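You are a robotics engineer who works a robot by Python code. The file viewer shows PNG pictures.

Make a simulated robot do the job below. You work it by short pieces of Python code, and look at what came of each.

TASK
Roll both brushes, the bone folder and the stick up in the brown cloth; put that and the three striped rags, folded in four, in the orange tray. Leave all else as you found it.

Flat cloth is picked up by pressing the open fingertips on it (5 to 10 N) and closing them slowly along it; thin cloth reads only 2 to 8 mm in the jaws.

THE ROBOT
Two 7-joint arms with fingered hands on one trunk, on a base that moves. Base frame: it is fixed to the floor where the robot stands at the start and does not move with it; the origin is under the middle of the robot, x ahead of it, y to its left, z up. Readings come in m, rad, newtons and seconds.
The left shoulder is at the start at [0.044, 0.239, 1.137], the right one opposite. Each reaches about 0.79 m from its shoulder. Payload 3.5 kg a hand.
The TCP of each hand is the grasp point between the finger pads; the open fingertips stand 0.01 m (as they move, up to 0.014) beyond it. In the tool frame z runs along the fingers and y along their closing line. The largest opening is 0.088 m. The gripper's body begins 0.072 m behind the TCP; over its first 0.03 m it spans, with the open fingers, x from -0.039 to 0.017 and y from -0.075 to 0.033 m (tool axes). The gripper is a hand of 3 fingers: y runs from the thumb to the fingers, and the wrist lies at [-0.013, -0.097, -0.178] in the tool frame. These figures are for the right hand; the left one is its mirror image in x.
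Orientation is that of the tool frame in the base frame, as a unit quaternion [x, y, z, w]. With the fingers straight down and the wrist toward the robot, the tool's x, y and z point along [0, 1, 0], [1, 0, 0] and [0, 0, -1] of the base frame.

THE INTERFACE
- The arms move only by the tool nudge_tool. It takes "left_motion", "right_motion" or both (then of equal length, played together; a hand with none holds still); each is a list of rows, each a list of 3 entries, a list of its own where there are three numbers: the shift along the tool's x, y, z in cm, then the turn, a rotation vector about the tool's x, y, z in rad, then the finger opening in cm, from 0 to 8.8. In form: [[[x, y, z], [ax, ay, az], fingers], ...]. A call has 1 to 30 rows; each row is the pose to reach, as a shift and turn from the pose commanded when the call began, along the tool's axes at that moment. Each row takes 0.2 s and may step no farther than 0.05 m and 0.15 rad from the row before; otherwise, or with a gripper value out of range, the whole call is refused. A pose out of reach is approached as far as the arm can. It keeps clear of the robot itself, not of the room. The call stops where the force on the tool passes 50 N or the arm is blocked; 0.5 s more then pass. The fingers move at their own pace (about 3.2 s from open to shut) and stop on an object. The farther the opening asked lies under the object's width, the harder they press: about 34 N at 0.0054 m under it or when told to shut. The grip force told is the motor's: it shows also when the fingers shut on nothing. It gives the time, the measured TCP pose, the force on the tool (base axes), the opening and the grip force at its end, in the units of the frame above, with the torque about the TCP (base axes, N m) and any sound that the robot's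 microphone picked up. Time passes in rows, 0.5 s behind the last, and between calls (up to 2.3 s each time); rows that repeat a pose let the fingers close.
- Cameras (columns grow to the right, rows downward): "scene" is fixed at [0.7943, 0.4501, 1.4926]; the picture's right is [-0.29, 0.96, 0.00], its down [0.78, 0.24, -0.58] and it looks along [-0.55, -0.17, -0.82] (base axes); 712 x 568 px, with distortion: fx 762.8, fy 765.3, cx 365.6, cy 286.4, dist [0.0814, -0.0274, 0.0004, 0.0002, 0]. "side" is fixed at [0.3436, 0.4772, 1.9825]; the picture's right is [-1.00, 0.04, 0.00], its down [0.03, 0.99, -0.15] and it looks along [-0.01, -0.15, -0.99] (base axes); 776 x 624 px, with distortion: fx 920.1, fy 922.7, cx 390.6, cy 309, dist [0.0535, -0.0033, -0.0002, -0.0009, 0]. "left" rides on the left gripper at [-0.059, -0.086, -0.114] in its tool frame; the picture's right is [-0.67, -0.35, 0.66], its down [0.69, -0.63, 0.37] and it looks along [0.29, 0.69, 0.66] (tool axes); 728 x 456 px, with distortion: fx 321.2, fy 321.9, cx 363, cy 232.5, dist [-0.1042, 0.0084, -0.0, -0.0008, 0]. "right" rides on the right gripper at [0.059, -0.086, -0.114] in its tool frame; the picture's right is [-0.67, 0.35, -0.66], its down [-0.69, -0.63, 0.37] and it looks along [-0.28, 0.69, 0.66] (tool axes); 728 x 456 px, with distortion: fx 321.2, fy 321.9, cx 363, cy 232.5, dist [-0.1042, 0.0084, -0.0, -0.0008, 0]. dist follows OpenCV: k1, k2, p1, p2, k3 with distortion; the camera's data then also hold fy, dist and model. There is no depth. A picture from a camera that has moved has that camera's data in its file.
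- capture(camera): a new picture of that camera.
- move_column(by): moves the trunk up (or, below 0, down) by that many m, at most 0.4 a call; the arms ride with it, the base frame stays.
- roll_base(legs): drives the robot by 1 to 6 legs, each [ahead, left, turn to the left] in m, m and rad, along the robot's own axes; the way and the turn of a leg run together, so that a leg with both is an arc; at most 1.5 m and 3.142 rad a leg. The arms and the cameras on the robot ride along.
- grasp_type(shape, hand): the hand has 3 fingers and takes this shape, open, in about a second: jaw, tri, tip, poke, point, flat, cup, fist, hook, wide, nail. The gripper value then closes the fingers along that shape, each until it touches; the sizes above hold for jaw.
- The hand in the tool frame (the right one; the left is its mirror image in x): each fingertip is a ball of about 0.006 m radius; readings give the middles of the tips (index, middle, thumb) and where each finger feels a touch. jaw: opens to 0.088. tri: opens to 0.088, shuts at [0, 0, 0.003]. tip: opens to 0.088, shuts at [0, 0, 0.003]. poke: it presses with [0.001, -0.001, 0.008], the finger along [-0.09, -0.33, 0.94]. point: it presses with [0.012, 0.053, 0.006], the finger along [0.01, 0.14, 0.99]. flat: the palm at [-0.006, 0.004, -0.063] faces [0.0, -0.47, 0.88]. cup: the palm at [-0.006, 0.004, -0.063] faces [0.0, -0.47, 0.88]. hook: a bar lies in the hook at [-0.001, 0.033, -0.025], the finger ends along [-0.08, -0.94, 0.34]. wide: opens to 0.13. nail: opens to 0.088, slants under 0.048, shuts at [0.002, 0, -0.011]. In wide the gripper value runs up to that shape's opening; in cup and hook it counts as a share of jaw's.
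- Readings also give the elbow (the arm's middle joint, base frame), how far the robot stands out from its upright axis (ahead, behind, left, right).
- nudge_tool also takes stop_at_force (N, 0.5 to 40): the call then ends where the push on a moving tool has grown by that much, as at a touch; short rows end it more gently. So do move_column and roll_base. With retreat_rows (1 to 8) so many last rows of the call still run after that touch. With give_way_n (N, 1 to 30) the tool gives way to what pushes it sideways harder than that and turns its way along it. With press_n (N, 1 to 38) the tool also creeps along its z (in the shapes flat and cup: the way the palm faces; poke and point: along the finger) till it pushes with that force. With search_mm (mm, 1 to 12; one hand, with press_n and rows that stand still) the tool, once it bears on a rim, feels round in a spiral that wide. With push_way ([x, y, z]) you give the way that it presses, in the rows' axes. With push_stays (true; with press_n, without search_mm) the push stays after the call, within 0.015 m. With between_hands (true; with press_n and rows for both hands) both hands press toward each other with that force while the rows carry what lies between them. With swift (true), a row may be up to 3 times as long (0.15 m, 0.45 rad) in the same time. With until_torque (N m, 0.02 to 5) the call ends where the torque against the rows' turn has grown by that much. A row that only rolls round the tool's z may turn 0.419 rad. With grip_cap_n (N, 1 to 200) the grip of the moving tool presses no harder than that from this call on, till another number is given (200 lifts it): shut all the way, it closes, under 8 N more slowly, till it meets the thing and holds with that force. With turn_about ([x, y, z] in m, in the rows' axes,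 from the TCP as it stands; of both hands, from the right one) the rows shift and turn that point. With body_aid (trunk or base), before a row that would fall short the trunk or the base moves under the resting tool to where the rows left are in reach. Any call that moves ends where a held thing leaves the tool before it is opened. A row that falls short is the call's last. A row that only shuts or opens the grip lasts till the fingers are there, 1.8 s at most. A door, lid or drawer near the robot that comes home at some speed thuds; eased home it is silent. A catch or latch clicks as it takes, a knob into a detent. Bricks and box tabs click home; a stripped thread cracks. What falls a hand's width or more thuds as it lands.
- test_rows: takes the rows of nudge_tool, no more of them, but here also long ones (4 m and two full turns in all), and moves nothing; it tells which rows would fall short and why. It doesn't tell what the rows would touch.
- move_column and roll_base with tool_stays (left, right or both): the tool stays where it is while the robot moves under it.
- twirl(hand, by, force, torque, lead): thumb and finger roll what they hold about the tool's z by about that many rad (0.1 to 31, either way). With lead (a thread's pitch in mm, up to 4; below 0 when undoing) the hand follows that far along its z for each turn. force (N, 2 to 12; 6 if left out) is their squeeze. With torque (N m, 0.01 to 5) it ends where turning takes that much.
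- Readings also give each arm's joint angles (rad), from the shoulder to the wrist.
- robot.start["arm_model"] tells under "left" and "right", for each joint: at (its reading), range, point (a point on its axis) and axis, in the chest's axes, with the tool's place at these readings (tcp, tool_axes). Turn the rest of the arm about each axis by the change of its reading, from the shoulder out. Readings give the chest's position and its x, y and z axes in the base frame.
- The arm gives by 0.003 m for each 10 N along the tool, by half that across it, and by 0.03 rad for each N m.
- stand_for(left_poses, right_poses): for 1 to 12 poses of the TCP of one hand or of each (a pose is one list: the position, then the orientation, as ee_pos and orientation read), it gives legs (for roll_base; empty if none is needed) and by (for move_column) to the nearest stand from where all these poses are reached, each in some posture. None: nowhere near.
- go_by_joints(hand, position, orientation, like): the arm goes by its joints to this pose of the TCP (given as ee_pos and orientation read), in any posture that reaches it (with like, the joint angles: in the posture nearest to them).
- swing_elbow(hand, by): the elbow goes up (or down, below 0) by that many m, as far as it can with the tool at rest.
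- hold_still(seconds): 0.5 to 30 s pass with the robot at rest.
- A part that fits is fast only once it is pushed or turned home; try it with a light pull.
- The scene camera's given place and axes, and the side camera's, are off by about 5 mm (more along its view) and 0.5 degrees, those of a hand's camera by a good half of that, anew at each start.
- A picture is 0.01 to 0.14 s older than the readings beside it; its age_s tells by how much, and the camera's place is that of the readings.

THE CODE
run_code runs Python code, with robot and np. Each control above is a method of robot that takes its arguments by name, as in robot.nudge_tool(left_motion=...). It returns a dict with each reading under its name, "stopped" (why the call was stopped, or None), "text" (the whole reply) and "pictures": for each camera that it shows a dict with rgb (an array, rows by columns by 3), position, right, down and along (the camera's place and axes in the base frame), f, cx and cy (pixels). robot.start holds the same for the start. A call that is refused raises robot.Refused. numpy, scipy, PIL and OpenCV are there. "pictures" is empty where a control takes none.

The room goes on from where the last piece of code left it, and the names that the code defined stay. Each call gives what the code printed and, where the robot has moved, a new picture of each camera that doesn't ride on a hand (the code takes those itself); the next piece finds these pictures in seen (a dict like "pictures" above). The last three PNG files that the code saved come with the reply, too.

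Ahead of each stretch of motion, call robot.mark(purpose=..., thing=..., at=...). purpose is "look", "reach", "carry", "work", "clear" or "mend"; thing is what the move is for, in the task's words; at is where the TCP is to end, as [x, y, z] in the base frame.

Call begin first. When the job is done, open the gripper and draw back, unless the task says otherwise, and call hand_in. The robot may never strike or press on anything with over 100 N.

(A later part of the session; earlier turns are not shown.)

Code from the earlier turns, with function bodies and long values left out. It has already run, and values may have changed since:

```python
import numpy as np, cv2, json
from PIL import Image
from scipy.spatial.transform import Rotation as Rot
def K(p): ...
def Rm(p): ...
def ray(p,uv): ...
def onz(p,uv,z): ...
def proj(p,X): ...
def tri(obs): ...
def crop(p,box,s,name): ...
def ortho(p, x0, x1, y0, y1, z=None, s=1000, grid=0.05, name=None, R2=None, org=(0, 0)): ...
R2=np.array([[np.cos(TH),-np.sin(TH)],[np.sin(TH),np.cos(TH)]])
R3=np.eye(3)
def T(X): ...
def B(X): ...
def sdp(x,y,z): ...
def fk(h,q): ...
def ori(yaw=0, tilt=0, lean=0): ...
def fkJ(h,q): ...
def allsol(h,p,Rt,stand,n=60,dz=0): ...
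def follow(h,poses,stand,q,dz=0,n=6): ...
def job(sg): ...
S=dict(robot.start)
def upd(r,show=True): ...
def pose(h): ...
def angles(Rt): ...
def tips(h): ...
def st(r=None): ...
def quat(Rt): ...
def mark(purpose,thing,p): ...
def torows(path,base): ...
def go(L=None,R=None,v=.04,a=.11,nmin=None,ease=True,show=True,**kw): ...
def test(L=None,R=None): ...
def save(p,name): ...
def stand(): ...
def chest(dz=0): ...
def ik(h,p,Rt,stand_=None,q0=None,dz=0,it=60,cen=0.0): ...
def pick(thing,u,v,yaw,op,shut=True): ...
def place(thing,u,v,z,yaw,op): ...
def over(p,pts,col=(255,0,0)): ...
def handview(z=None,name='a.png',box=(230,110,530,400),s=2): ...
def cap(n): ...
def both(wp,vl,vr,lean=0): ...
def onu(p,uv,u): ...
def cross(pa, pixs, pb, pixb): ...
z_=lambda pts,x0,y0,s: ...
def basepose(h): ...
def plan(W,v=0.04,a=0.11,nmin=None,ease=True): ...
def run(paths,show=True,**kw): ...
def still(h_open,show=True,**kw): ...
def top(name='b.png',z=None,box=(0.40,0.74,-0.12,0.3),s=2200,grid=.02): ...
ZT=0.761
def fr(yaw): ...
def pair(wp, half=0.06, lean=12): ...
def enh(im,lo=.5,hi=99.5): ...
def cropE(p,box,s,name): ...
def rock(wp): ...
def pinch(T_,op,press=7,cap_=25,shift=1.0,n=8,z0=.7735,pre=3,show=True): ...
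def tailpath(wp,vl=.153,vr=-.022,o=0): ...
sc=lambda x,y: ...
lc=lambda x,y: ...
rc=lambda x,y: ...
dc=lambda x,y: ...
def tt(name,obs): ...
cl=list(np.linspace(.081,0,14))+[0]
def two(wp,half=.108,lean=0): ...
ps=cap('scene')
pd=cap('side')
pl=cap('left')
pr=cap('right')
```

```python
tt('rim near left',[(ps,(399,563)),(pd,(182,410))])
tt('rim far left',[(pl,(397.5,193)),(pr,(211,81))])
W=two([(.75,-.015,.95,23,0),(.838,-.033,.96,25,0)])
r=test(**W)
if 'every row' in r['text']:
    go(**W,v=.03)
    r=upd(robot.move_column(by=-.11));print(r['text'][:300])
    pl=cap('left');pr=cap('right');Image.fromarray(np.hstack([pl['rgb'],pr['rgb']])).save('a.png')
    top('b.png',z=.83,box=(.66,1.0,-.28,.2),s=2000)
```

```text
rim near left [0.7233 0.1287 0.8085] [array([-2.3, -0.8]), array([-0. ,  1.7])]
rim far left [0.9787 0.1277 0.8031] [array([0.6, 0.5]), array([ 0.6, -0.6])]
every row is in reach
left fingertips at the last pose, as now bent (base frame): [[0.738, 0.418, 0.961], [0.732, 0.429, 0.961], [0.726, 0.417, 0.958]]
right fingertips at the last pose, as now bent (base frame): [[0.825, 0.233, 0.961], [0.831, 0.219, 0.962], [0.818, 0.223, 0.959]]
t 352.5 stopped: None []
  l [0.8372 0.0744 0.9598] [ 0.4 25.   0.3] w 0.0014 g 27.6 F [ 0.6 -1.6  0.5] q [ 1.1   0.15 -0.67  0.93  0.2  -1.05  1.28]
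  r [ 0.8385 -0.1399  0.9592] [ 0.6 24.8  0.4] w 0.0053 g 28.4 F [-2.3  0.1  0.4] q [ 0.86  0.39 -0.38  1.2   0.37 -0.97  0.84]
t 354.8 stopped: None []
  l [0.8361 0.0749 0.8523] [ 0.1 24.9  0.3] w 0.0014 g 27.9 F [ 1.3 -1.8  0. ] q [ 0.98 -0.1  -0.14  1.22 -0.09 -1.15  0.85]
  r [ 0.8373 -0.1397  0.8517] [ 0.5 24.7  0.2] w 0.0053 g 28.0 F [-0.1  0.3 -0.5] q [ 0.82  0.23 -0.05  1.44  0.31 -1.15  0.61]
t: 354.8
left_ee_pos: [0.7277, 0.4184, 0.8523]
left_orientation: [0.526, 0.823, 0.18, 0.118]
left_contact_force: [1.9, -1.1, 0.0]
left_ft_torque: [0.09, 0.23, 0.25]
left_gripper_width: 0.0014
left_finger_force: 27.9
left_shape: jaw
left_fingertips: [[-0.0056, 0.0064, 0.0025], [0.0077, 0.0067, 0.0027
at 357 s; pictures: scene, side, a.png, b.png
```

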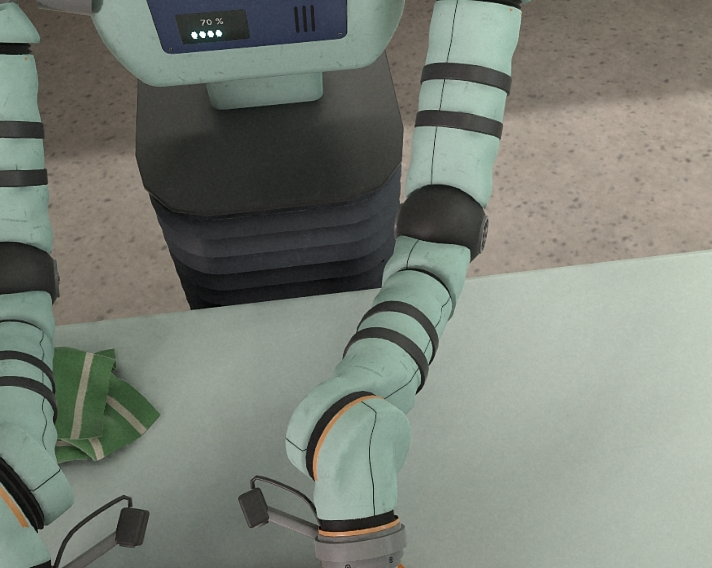

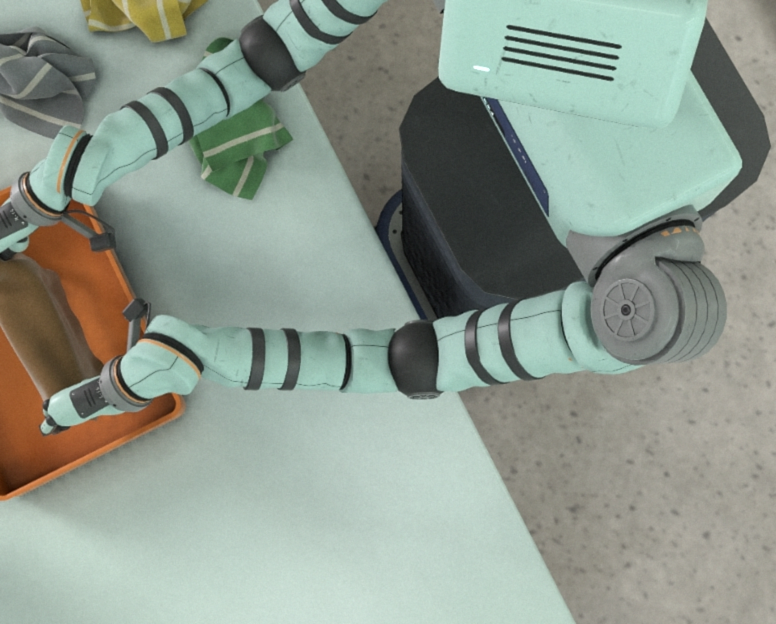

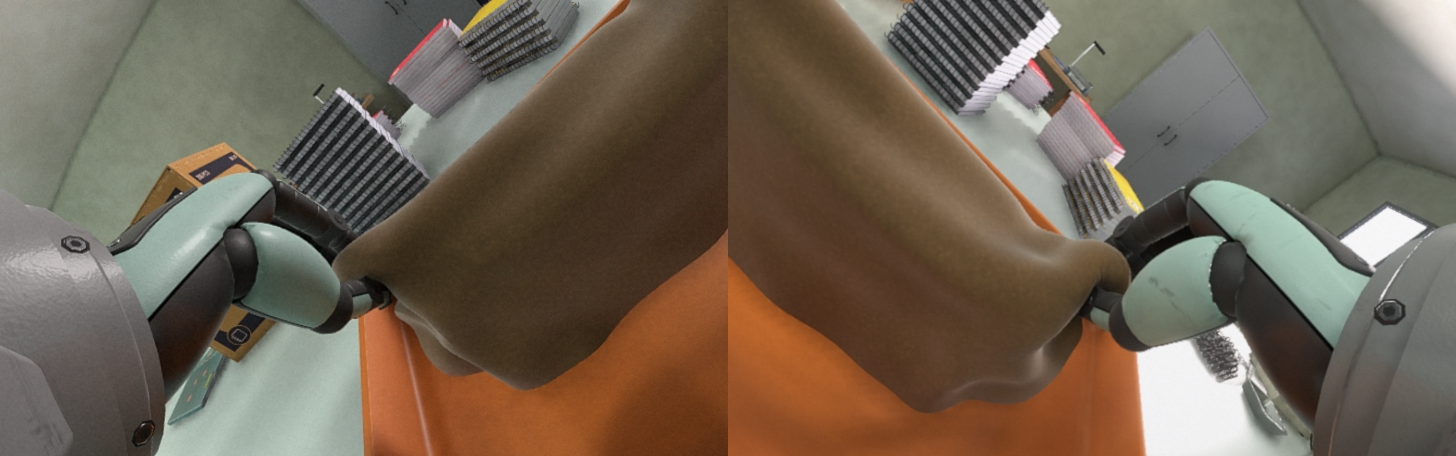

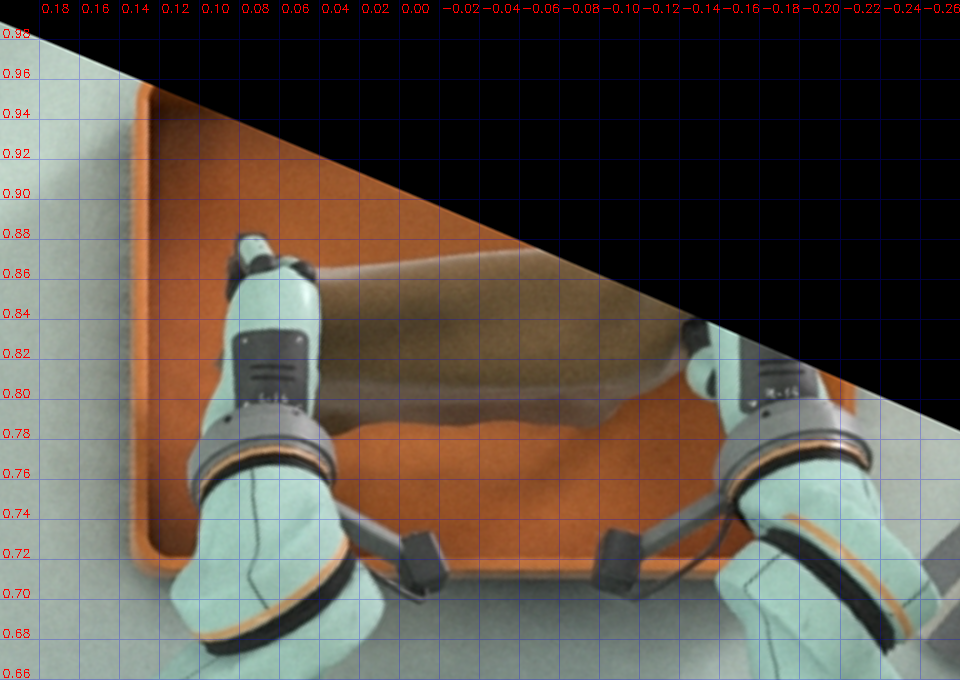

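```python
pd=cap('side')
# tail's lower edge: intersect hand-camera rays with the side camera's view surface through the tail edge
o=T(pd['position'])
def hit(p,uv,u_at_83):
    a,d=ray(p,np.array(uv,float));a=T(a);d=R3.T@d
    best=None
    for s in np.linspace(.05,.3,2500):
        X=a+s*d;uu=o[0]+(X[0]-o[0])*(o[2]-.83)/(o[2]-X[2])
        if best is None or abs(uu-u_at_83)<best[0]:best=(abs(uu-u_at_83),X)
    return best[1].round(4)
for uv,u in(((528,391),.781),((575,368),.784),((600,348),.787),((650,292),.789),((725,232),.788)):print('L',uv,hit(pl,uv,u))
for uv,u in(((200,412),.786),((150,380),.787),((100,333),.789),((5,265),.788)):print('R',uv,hit(pr,uv,u))
cropE(pl,(330,180,728,430),3,'a.png');cropE(pr,(0,180,398,430),3,'b.png');cropE(pd,(0,230,160,440),5,'c.png')
```

```text
L (528, 391) [0.7883 0.0493 0.7991]
L (575, 368) [0.7954 0.0315 0.7824]
L (600, 348) [0.8001 0.0187 0.7758]
L (650, 292) [ 0.7999 -0.0106  0.785 ]
L (725, 232) [ 0.7996 -0.0479  0.7822]
R (200, 412) [ 0.798  -0.1218  0.7801]
R (150, 380) [ 0.8004 -0.0971  0.7744]
R (100, 333) [ 0.8017 -0.0688  0.7779]
R (5, 265) [ 0.8027 -0.0217  0.7693]
at 357 s; pictures: a.png, b.png, c.png
```

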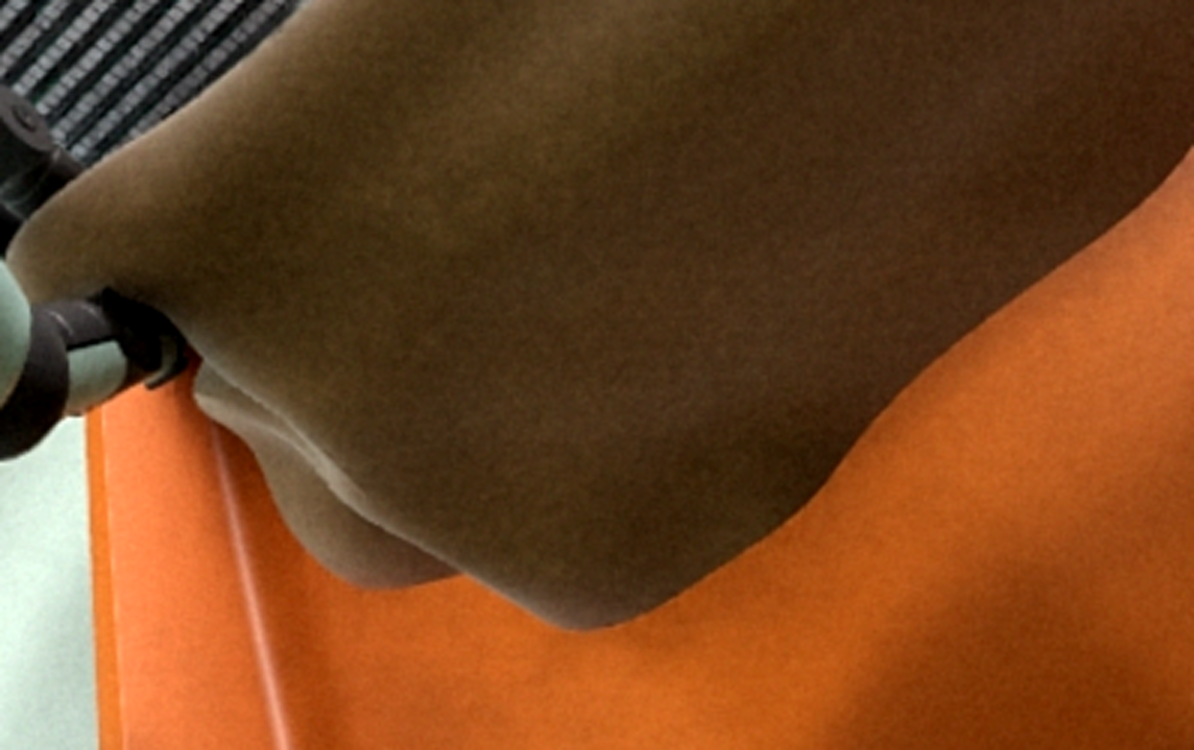

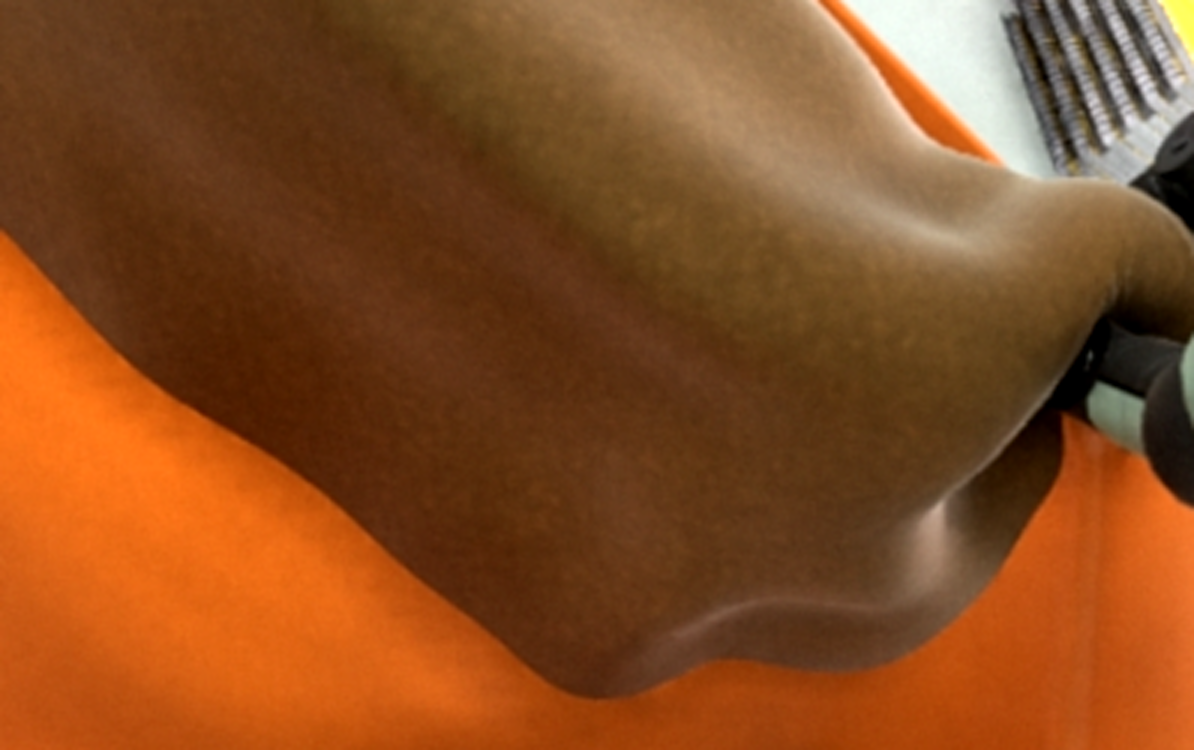

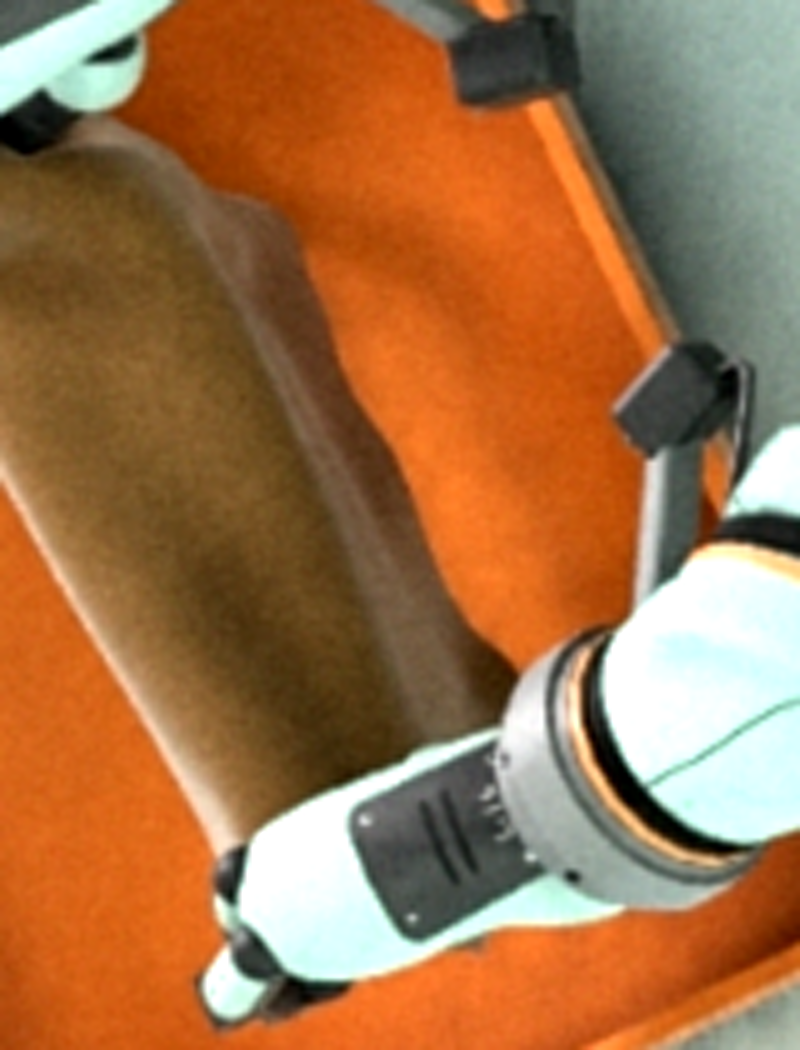

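```python
print(T(S['left_elbow']) if 'left_elbow' in S else [k for k in S])
W=two([(.864,-.033,.853,30,0),(.852,-.033,.837,27,0),(.829,-.033,.820,21,0),(.805,-.033,.800,14,0),(.787,-.033,.782,7,0)])
r=test(**W)
if 'every row' in r['text']:
    go(**W,v=.012)
    pl=cap('left');pr=cap('right');Image.fromarray(np.hstack([pl['rgb'],pr['rgb']])).save('a.png')
    top('b.png',z=.785,box=(.66,1.0,-.28,.2),s=2000)
```

```text
[0.4229 0.2123 0.898 ]
every row is in reach
left fingertips at the last pose, as now bent (base frame): [[0.693, 0.396, 0.778], [0.687, 0.409, 0.778], [0.681, 0.396, 0.779]]
right fingertips at the last pose, as now bent (base frame): [[0.78, 0.21, 0.778], [0.786, 0.197, 0.779], [0.774, 0.201, 0.78]]
t 359.6 stopped: None []
  l [0.7883 0.0759 0.7801] [-0.1  6.9 -0.2] w 0.001 g 28.4 F [ 1.7 -1.1  2.1] q [ 1.    0.09 -0.45  1.19  0.38 -1.44  1.12]
  r [ 0.7879 -0.1407  0.7805] [-0.   6.9 -0.2] w 0.0049 g 28.0 F [0.8 1.4 1.8] q [ 0.78  0.22 -0.07  1.43  0.5  -1.44  0.69]
at 362 s; pictures: scene, side, a.png, b.png
```

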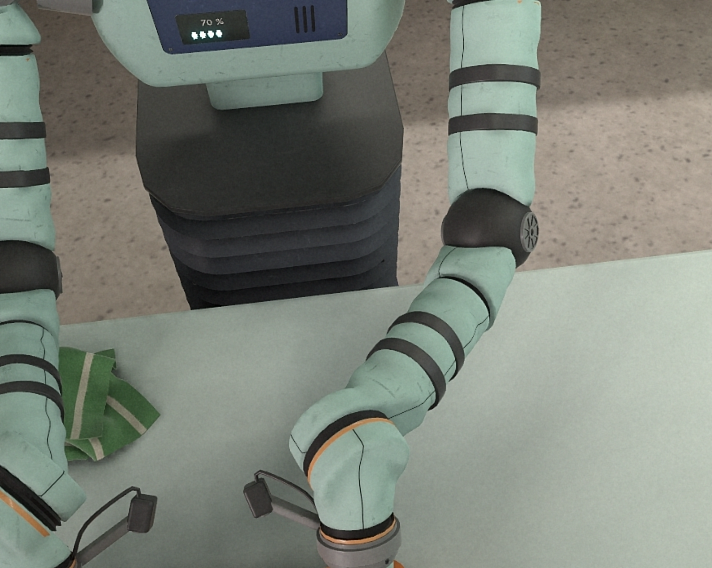

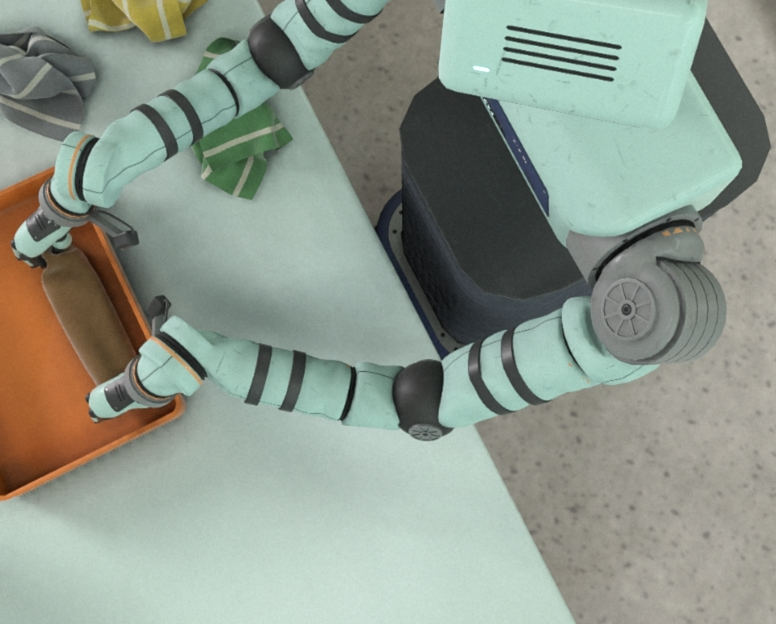

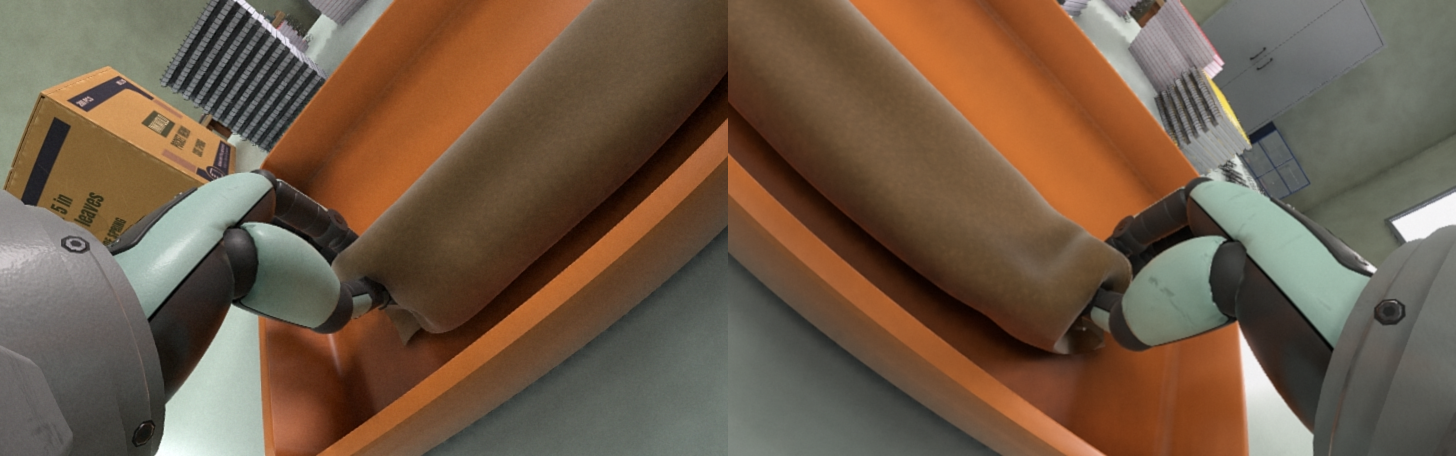

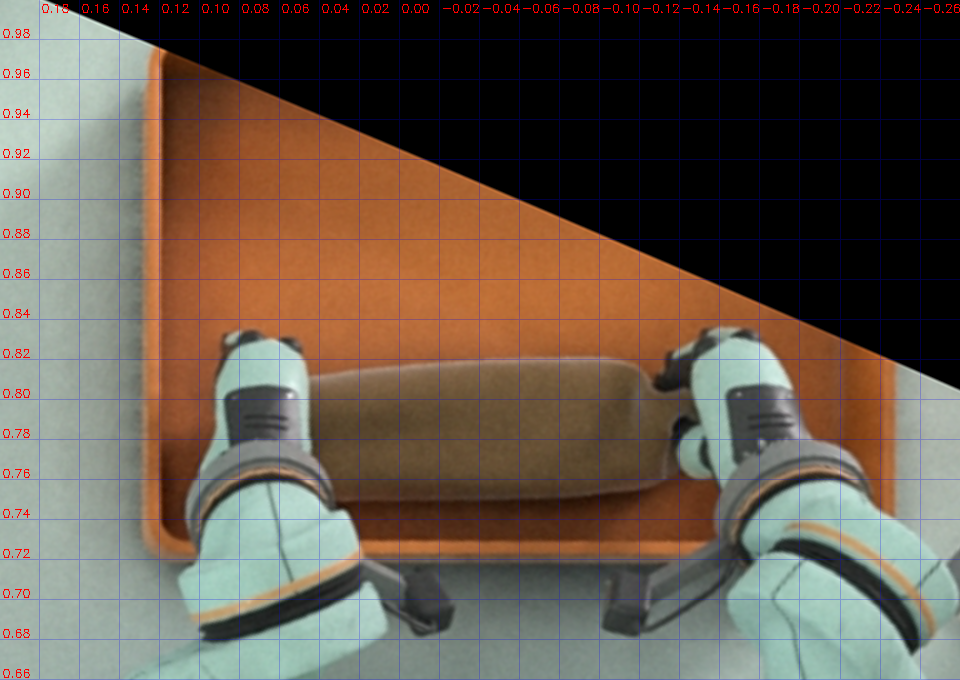

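```python
go(**two([(.779,-.033,.779,2,0)]),v=.01,show=False)
mark('clear','rolled brown cloth',(.785,.085,.86))
L=[([.789,.077,.780],ori(0,2),.048),([.790,.083,.80],ori(0,3),.048),([.785,.088,.865],ori(0,8),.048)]
R=[([.789,-.144,.780],ori(0,2),.048),([.790,-.155,.80],ori(0,3),.048),([.785,-.165,.865],ori(0,8),.048)]
go(L=L,R=R,v=.03,nmin=[8,2.5,2])
pl=cap('left');pr=cap('right');Image.fromarray(np.hstack([pl['rgb'],pr['rgb']])).save('a.png')
top('b.png',z=.785,box=(.66,1.0,-.28,.2),s=2000)
```

```text
t 370.7 stopped: None []
  l [0.7843 0.0881 0.8651] [-0.   8.   0.3] w 0.0483 g 0.1 F [-1.1 -0.9 -0.2] q [ 1.1   0.24 -0.52  1.39  0.66 -1.71  1.28]
  r [ 0.7853 -0.1655  0.865 ] [0.  7.6 0.2] w 0.0479 g 0.0 F [-1.7  1.  -0.6] q [ 0.86  0.24  0.04  1.57  0.65 -1.73  0.71]
at 371 s; pictures: scene, side, a.png, b.png
```

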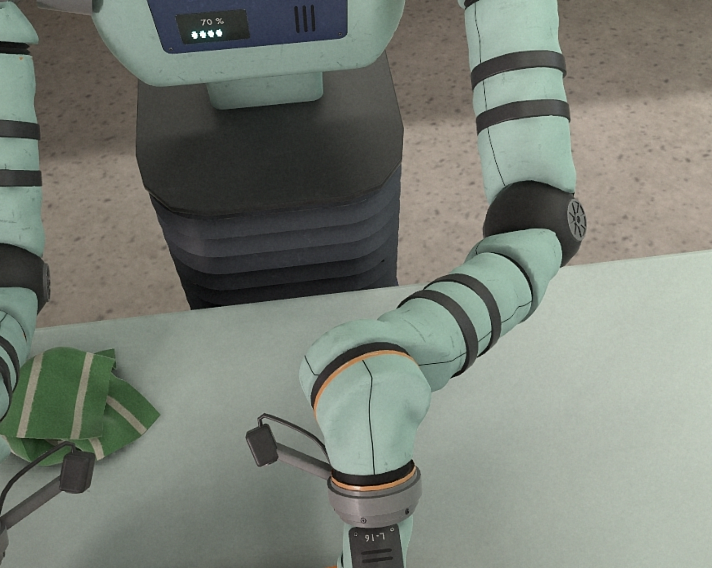

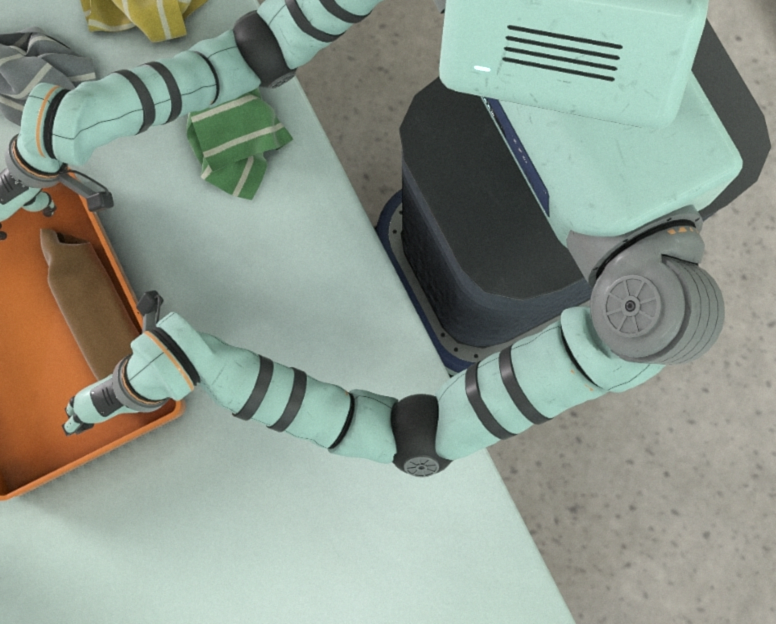

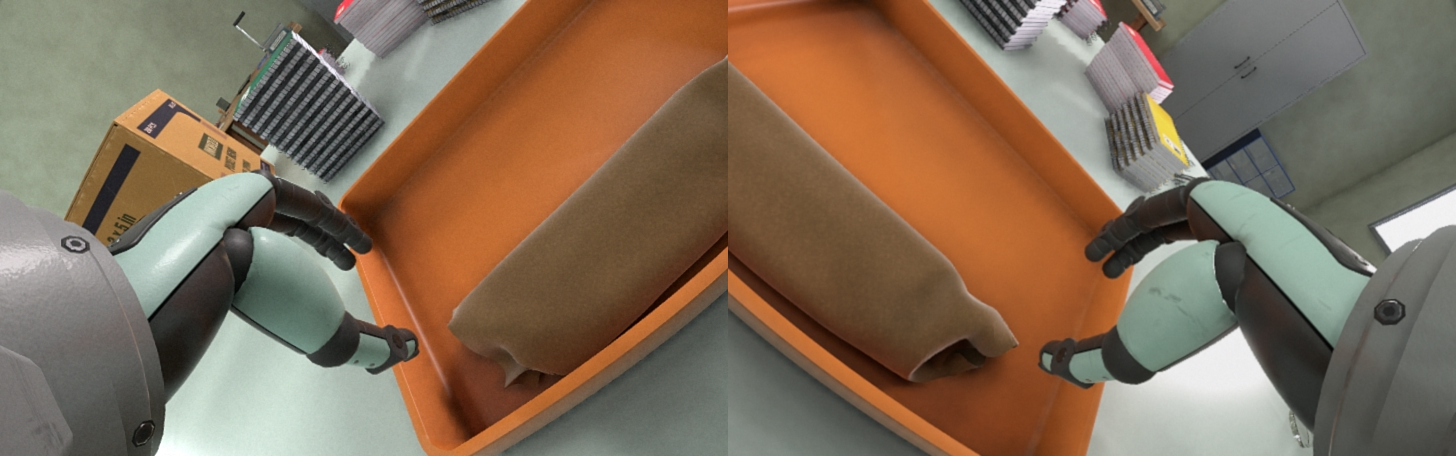

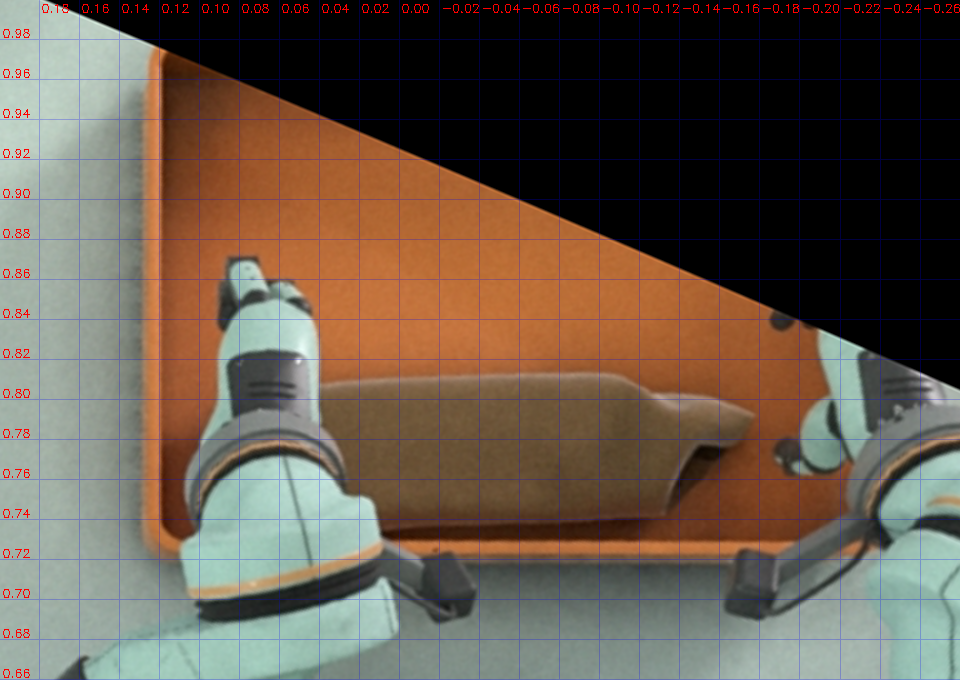

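```python
P0=robot.start['pictures'];print(P0.keys())
p0=dict(P0['side']);p0['position']=p0['position']+B([-.003,0,0])
ortho(p0,0.38,0.84,-0.56,-0.06,z=ZT+.015,s=2400,name='a.png',R2=R2,grid=.05)
ps=cap('scene')
cropE(P0['scene'],(0,330,180,480),6,'b.png')
save(P0['right'],'c.png')
```

```text
dict_keys(['scene', 'right', 'left', 'side'])
Traceback (most recent call last):
  File "code81", line 5, in <module>
    cropE(P0['scene'],(0,330,180,480),6,'b.png')
    ~~~~~^^^^^^^^^^^^^^^^^^^^^^^^^^^^^^^^^^^^^^^
  File "code36", line 6, in cropE
    im=p['rgb'][box[1]:box[3],box[0]:box[2]];Image.fromarray(cv2.resize(enh(im),None,fx=s,fy=s,interpolation=cv2.INTER_CUBIC)).save(name)
                                                                        ~~~^^^^
  File "code36", line 4, in enh
    g=im.astype(float);m=(g[...,0]>g[...,1]*1.1);a,b=np.percentile(g[m],[lo,hi]);return np.clip((g-a)/(b-a)*255,0,255).astype(np.uint8)
                                                     ~~~~~~~~~~~~~^^^^^^^^^^^^^^
IndexError: index -1 is out of bounds for axis 0 with size 0
at 371 s; pictures: a.png
```

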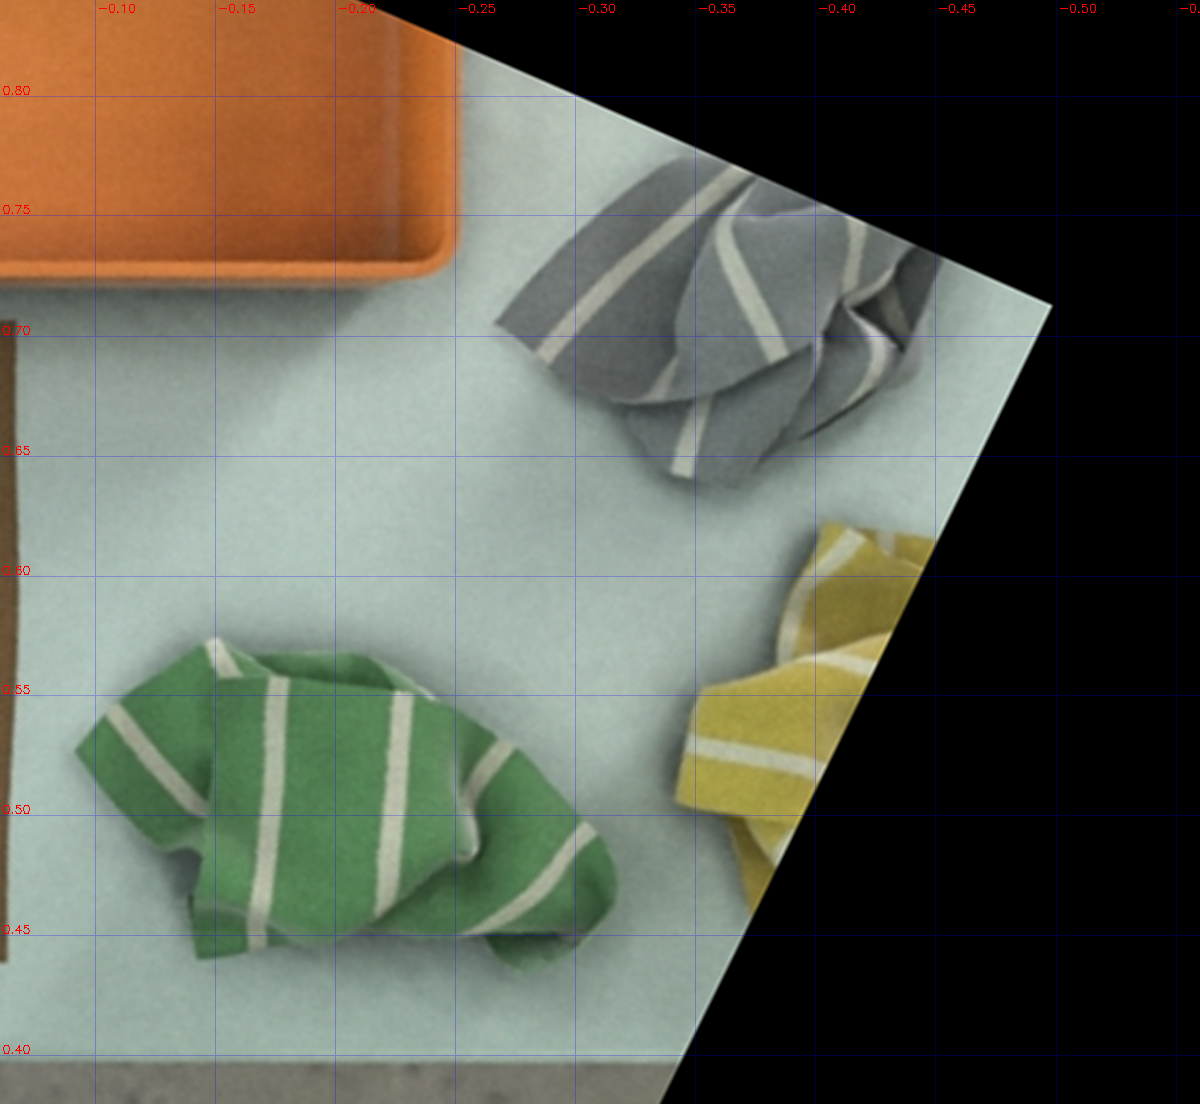

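```python
def enh2(im,lo=1,hi=99.5):
    g=im.astype(float);a,b=np.percentile(g,[lo,hi]);return np.clip((g-a)/(b-a)*255,0,255).astype(np.uint8)
def cr(p,box,s,name=None,e=True):
    im=p['rgb'][max(0,box[1]):box[3],max(0,box[0]):box[2]];im=cv2.resize(enh2(im) if e else im,None,fx=s,fy=s,interpolation=cv2.INTER_CUBIC)
    if name:Image.fromarray(im).save(name)
    return im
cr(P0['scene'],(0,330,180,480),6,'a.png');cr(p0,(170,25,310,210),6,'b.png')
save(P0['right'],'c.png')
```

```text
at 371 s; pictures: a.png, b.png, c.png
```

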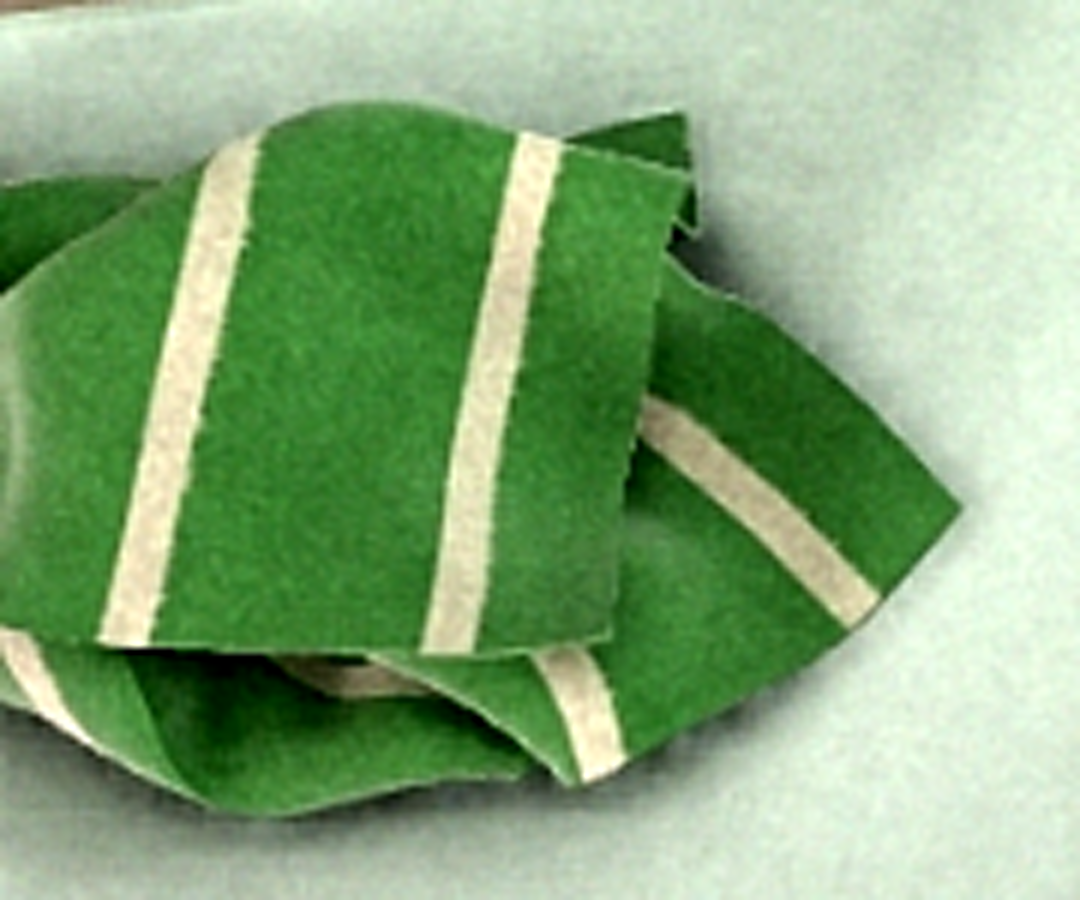

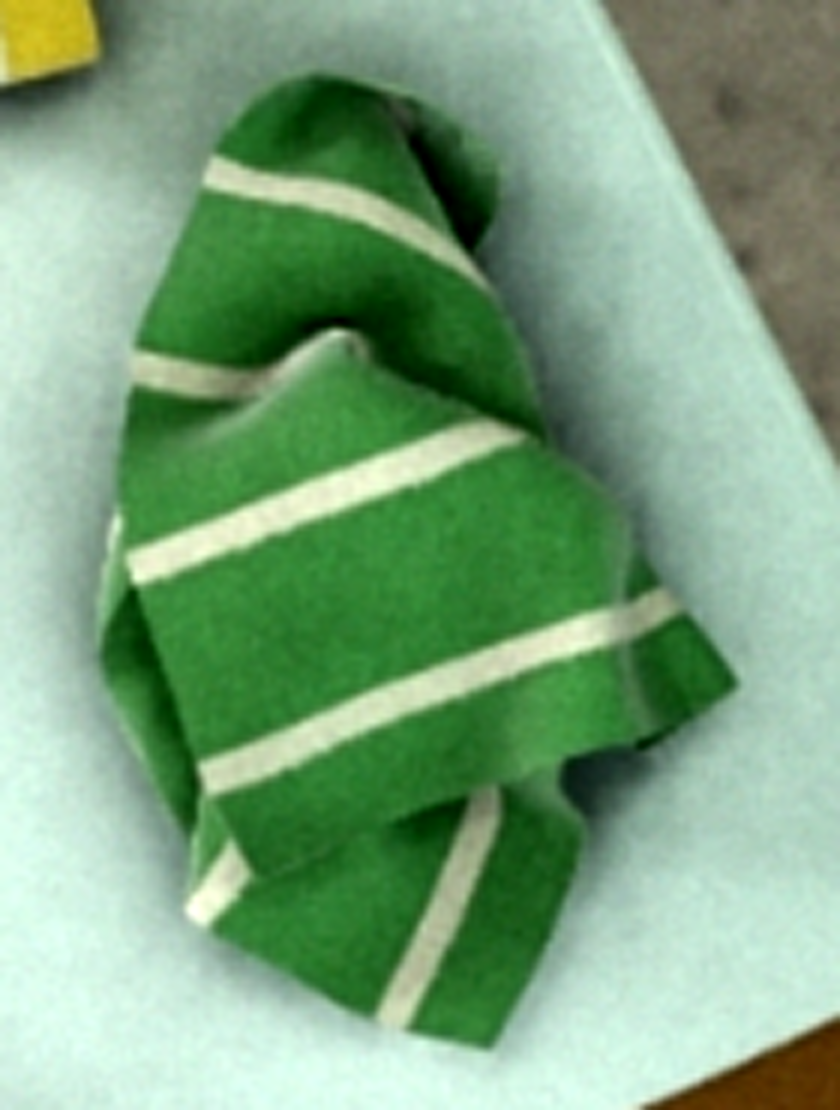

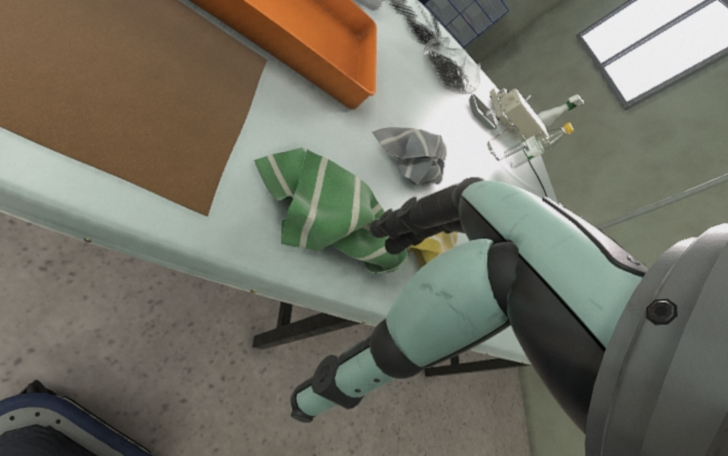

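```python
s0=dict(P0['scene']);s0['position']=s0['position']+B([-.003,-.005,0])
a=lambda x,y:(x/6-.5,330+y/6-.5)
b=lambda x,y:(170+x/6-.5,25+y/6-.5)
for n,x,y in(('A',(612,638),(255,880)),('stripe1 end',(449,655),(203,778)),('stripe2 end',(125,646),(130,566)),('B',(962,508),(492,1048)),('B stripe1',(864,614),(393,1026)),('B stripe2',(603,774),(196,917)),('C',(686,113),(738,684)),('ridge edge',(692,177),(638,742)),('ridge stripe',(542,133),(622,622))):
    tt(n,[(s0,a(*x)),(p0,b(*y))])
```

```text
A [ 0.5568 -0.143   0.7925] [array([-1.2, -0.1]), array([0.3, 0.8])]
stripe1 end [ 0.557  -0.1682  0.7946] [array([-1.6, -0.1]), array([0.4, 1. ])]
stripe2 end [ 0.5504 -0.2173  0.7997] [array([-1.8, -0.1]), array([0.5, 1.1])]
B [ 0.527  -0.0939  0.7643] [array([-1.1, -0.2]), array([0.2, 0.8])]
B stripe1 [ 0.5447 -0.1093  0.7642] [array([-0.5, -0.1]), array([0.1, 0.3])]
B stripe2 [ 0.5729 -0.1474  0.7764] [array([-0.9, -0.1]), array([0.2, 0.6])]
C [ 0.4398 -0.1455  0.764 ] [array([-1.3, -0.2]), array([0.4, 1. ])]
ridge edge [ 0.4668 -0.1368  0.785 ] [array([-0.6, -0.1]), array([0.2, 0.4])]
ridge stripe [ 0.4581 -0.1611  0.7913] [array([-0.6, -0.1]), array([0.2, 0.5])]
at 371 s; pictures: none, as the robot has not moved
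```

```python
def curve3(p1,pts1,p2,poly2,zs=np.arange(.755,.83,.0005)):
    poly=np.array(poly2,float);seg=np.vstack([np.linspace(poly[i],poly[i+1],60) for i in range(len(poly)-1)])
    for uv in pts1:
        X=np.array([onz(p1,np.array(uv),z) for z in zs]);q=proj(p2,X)
        d=np.linalg.norm(q[:,None]-seg[None],axis=2).min(1);i=d.argmin();print(T(X[i]).round(4),d[i].round(2))
print('stripe1 of lower layer');curve3(p0,[b(*x) for x in((420,970),(450,905),(475,850),(485,800))],s0,[a(*x) for x in((864,614),(800,545),(740,485),(690,437),(645,412))])
print('stripe2');curve3(p0,[b(*x) for x in((215,890),(238,858))],s0,[a(*x) for x in((603,774),(585,710),(560,655),(545,620))])
print('top layer left edge');curve3(p0,[b(*x) for x in((330,848),(420,812),(500,780),(570,758))],s0,[a(*x) for x in((612,638),(622,520),(640,410),(660,290),(676,215),(692,177))])
cr(P0['right'],(245,135,365,255),8,'c.png')
for t in (45,55):
    q=None
    for p,Rt in(([.62,.02,.88],ori(-50,25)),([.54,-.12,.83],ori(-90,t)),([.538,-.162,.794],ori(-90,t)),([.538,-.162,.794],ori(-110,t))):
        q,e,el=ik('left',p,Rt,None,q,cen=.1);print(t,p,q.round(2),round(e,4),el.round(2))
```

```text
stripe1 of lower layer
[ 0.5335 -0.1179  0.767 ] 0.08
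[ 0.5208 -0.1283  0.7675] 0.02
[ 0.5102 -0.1374  0.7675] 0.05
[ 0.5031 -0.1466  0.7685] 0.23
stripe2
[ 0.5657 -0.147   0.79  ] 0.04
[ 0.5579 -0.1503  0.793 ] 0.05
top layer left edge
[ 0.5378 -0.13    0.8295] 1.09
[ 0.5171 -0.1285  0.8295] 1.39
[ 0.4984 -0.1372  0.802 ] 1.98
[ 0.4817 -0.145   0.7735] 1.26
45 [0.62, 0.02, 0.88] [ 0.8   0.52 -0.68  2.05  0.87 -1.16  0.66] 0.0 [0.4  0.39 0.89]
45 [0.54, -0.12, 0.83] [ 0.93  0.37 -1.02  1.59  2.03 -0.48 -1.  ] 0.0 [0.43 0.33 0.89]
45 [0.538, -0.162, 0.794] [ 0.87  0.17 -0.96  1.37  2.01 -0.57 -1.11] 0.0 [0.41 0.28 0.87]
45 [0.538, -0.162, 0.794] [ 0.98  0.01 -0.78  0.98  2.34 -1.21 -1.22] 0.0001 [0.42 0.23 0.89]
55 [0.62, 0.02, 0.88] [ 0.8   0.52 -0.68  2.05  0.87 -1.16  0.66] 0.0 [0.4  0.39 0.89]
55 [0.54, -0.12, 0.83] [ 1.38  0.46 -1.71  1.51  0.86  0.64  0.02] 0.0 [0.5  0.32 1.  ]
55 [0.538, -0.162, 0.794] [ 1.33  0.28 -1.71  1.29  0.78  0.68  0.06] 0.0 [0.49 0.27 0.97]
55 [0.538, -0.162, 0.794] [ 1.47  0.09 -1.91  0.84  0.31  1.22  0.4 ] 0.0 [0.49 0.21 0.99]
at 371 s; pictures: c.png
```

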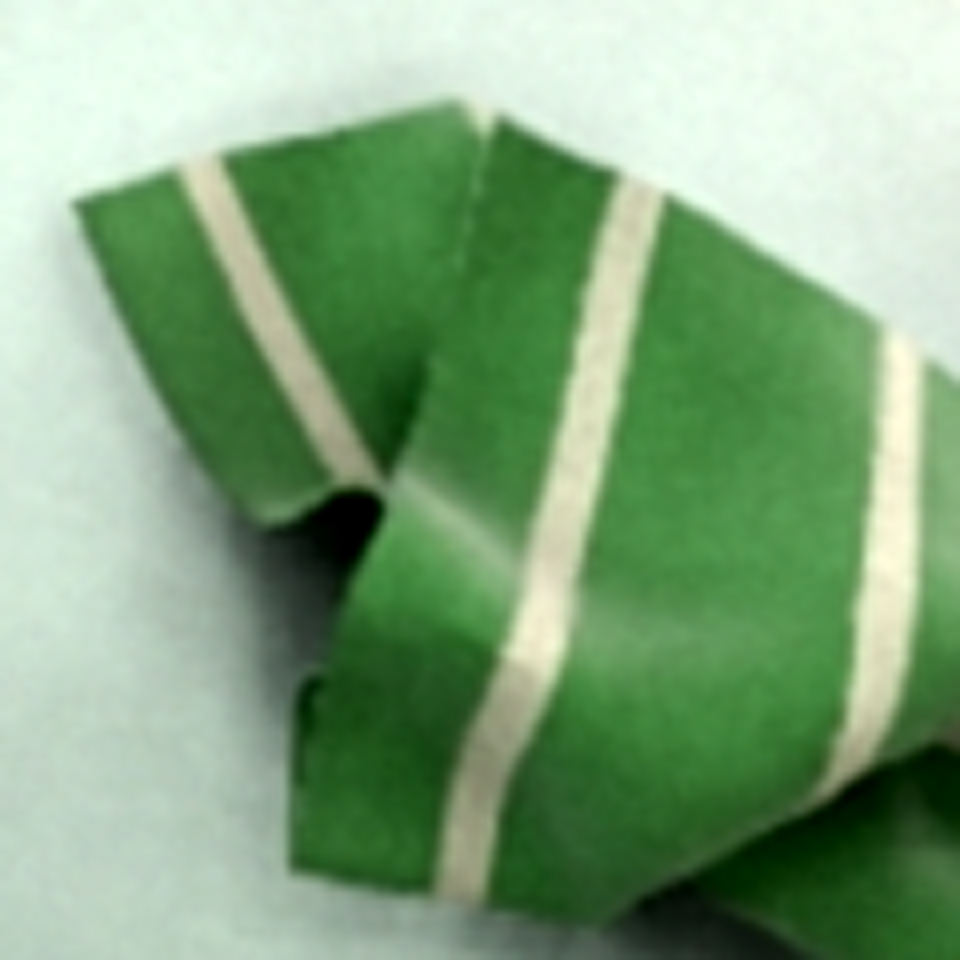

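```python
RA=ori(-98,40);GA=np.array([.529,-.163,.797]);pre=GA-.035*RA[:,2]
L=[([.71,.07,.895],ori(-22,15),.034),([.59,-.03,.88],ori(-72,30),.034),(pre,RA,.034)]
R=[([.73,-.25,.90],ori(0,10,-5),.04),([.64,-.34,.92],ori(0,10,-15),.04),([.58,-.36,.92],ori(0,10,-25),.04)]
r=test(L=L,R=R)
def sim(h,wp,dz=0,n=6,q=None):
    p,Rt=pose(h)
    if q is not None and len(q)==3: p,Rt,q=q
    for k in wp:
        for s in np.linspace(0,1,n+1)[1:]:
            Rs=Rt@Rot.from_rotvec(s*Rot.from_matrix(Rt.T@k[1]).as_rotvec()).as_matrix()
            q,e,el=ik(h,p+s*(np.array(k[0])-p),Rs,None,q,dz=dz,cen=.03,it=25)
        p,Rt=np.array(k[0],float),k[1];print(h[0],p.round(3),angles(Rt).round(0),q.round(2),round(e,4),el.round(2))
    return p,Rt,q
sl=sim('left',L+[(GA,RA)]);sr=sim('right',R)
if 'every row' in r['text']:
    mark('reach','green striped rag',GA)
    go(L=L,R=R,v=.04,a=.12)
    pl=cap('left');pr=cap('right')
    im=over(pl,tips('left'));im=over(dict(pl,rgb=im),tips('left')+.035*RA[:,2],(0,255,255));im=over(dict(pl,rgb=im),np.array([[.5568,-.143,.7925],[.527,-.0939,.7643]]),(255,0,255))
    cr(dict(rgb=im),(240,130,560,420),3.5,'a.png');save(pr,'b.png');PR1=pr
```

```text
every row is in reach
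left fingertips at the last pose, as now bent (base frame): [[0.546, 0.069, 0.838], [0.559, 0.074, 0.839], [0.537, 0.117, 0.801]]
right fingertips at the last pose, as now bent (base frame): [[0.701, -0.066, 0.924], [0.708, -0.077, 0.919], [0.649, -0.095, 0.912]]
l [0.71  0.07  0.895] [-22.  15.   0.] [ 0.95  0.4  -0.56  1.82  0.82 -1.62  1.07] 0.0 [0.44 0.35 0.91]
l [ 0.59 -0.03  0.88] [-72.  30.   0.] [ 0.89  0.53 -0.77  1.92  1.24 -0.86  0.13] 0.0 [0.42 0.39 0.91]
l [ 0.532 -0.141  0.824] [-98.  40.   0.] [ 0.92  0.21 -0.88  1.46  1.95 -0.83 -0.86] 0.0 [0.42 0.29 0.88]
l [ 0.529 -0.163  0.797] [-98.  40.   0.] [ 0.88  0.1  -0.86  1.33  1.93 -0.86 -0.95] 0.0 [0.41 0.26 0.87]
r [ 0.73 -0.25  0.9 ] [-0. 10. -5.] [ 0.71  0.38  0.24  1.83  0.97 -1.88  0.7 ] 0.0 [ 0.39 -0.28  0.87]
r [ 0.64 -0.34  0.92] [  0.  10. -15.] [ 0.46  0.6   0.52  1.97  1.5  -1.96  0.74] 0.0 [ 0.31 -0.36  0.87]
r [ 0.58 -0.36  0.92] [  0.  10. -25.] [ 0.23  0.69  0.66  2.01  1.78 -1.84  0.72] 0.0 [ 0.24 -0.39  0.87]
t 374.6 stopped: None []
  l [ 0.5328 -0.1419  0.8216] [-97.8  39.6   0. ] w 0.0333 g 0.0 F [-0.6 -0.2  3.4] q [ 0.88  0.18 -0.83  1.45  1.89 -0.88 -0.82]
  r [ 0.5798 -0.3601  0.9195] [ -0.2  10.  -24.8] w 0.0385 g 0.0 F [ 0.1  0.6 -0.6] q [ 0.35  0.55  0.75  2.02  1.81 -2.1   0.78]
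at 375 s; pictures: scene, side, a.png, b.png
```

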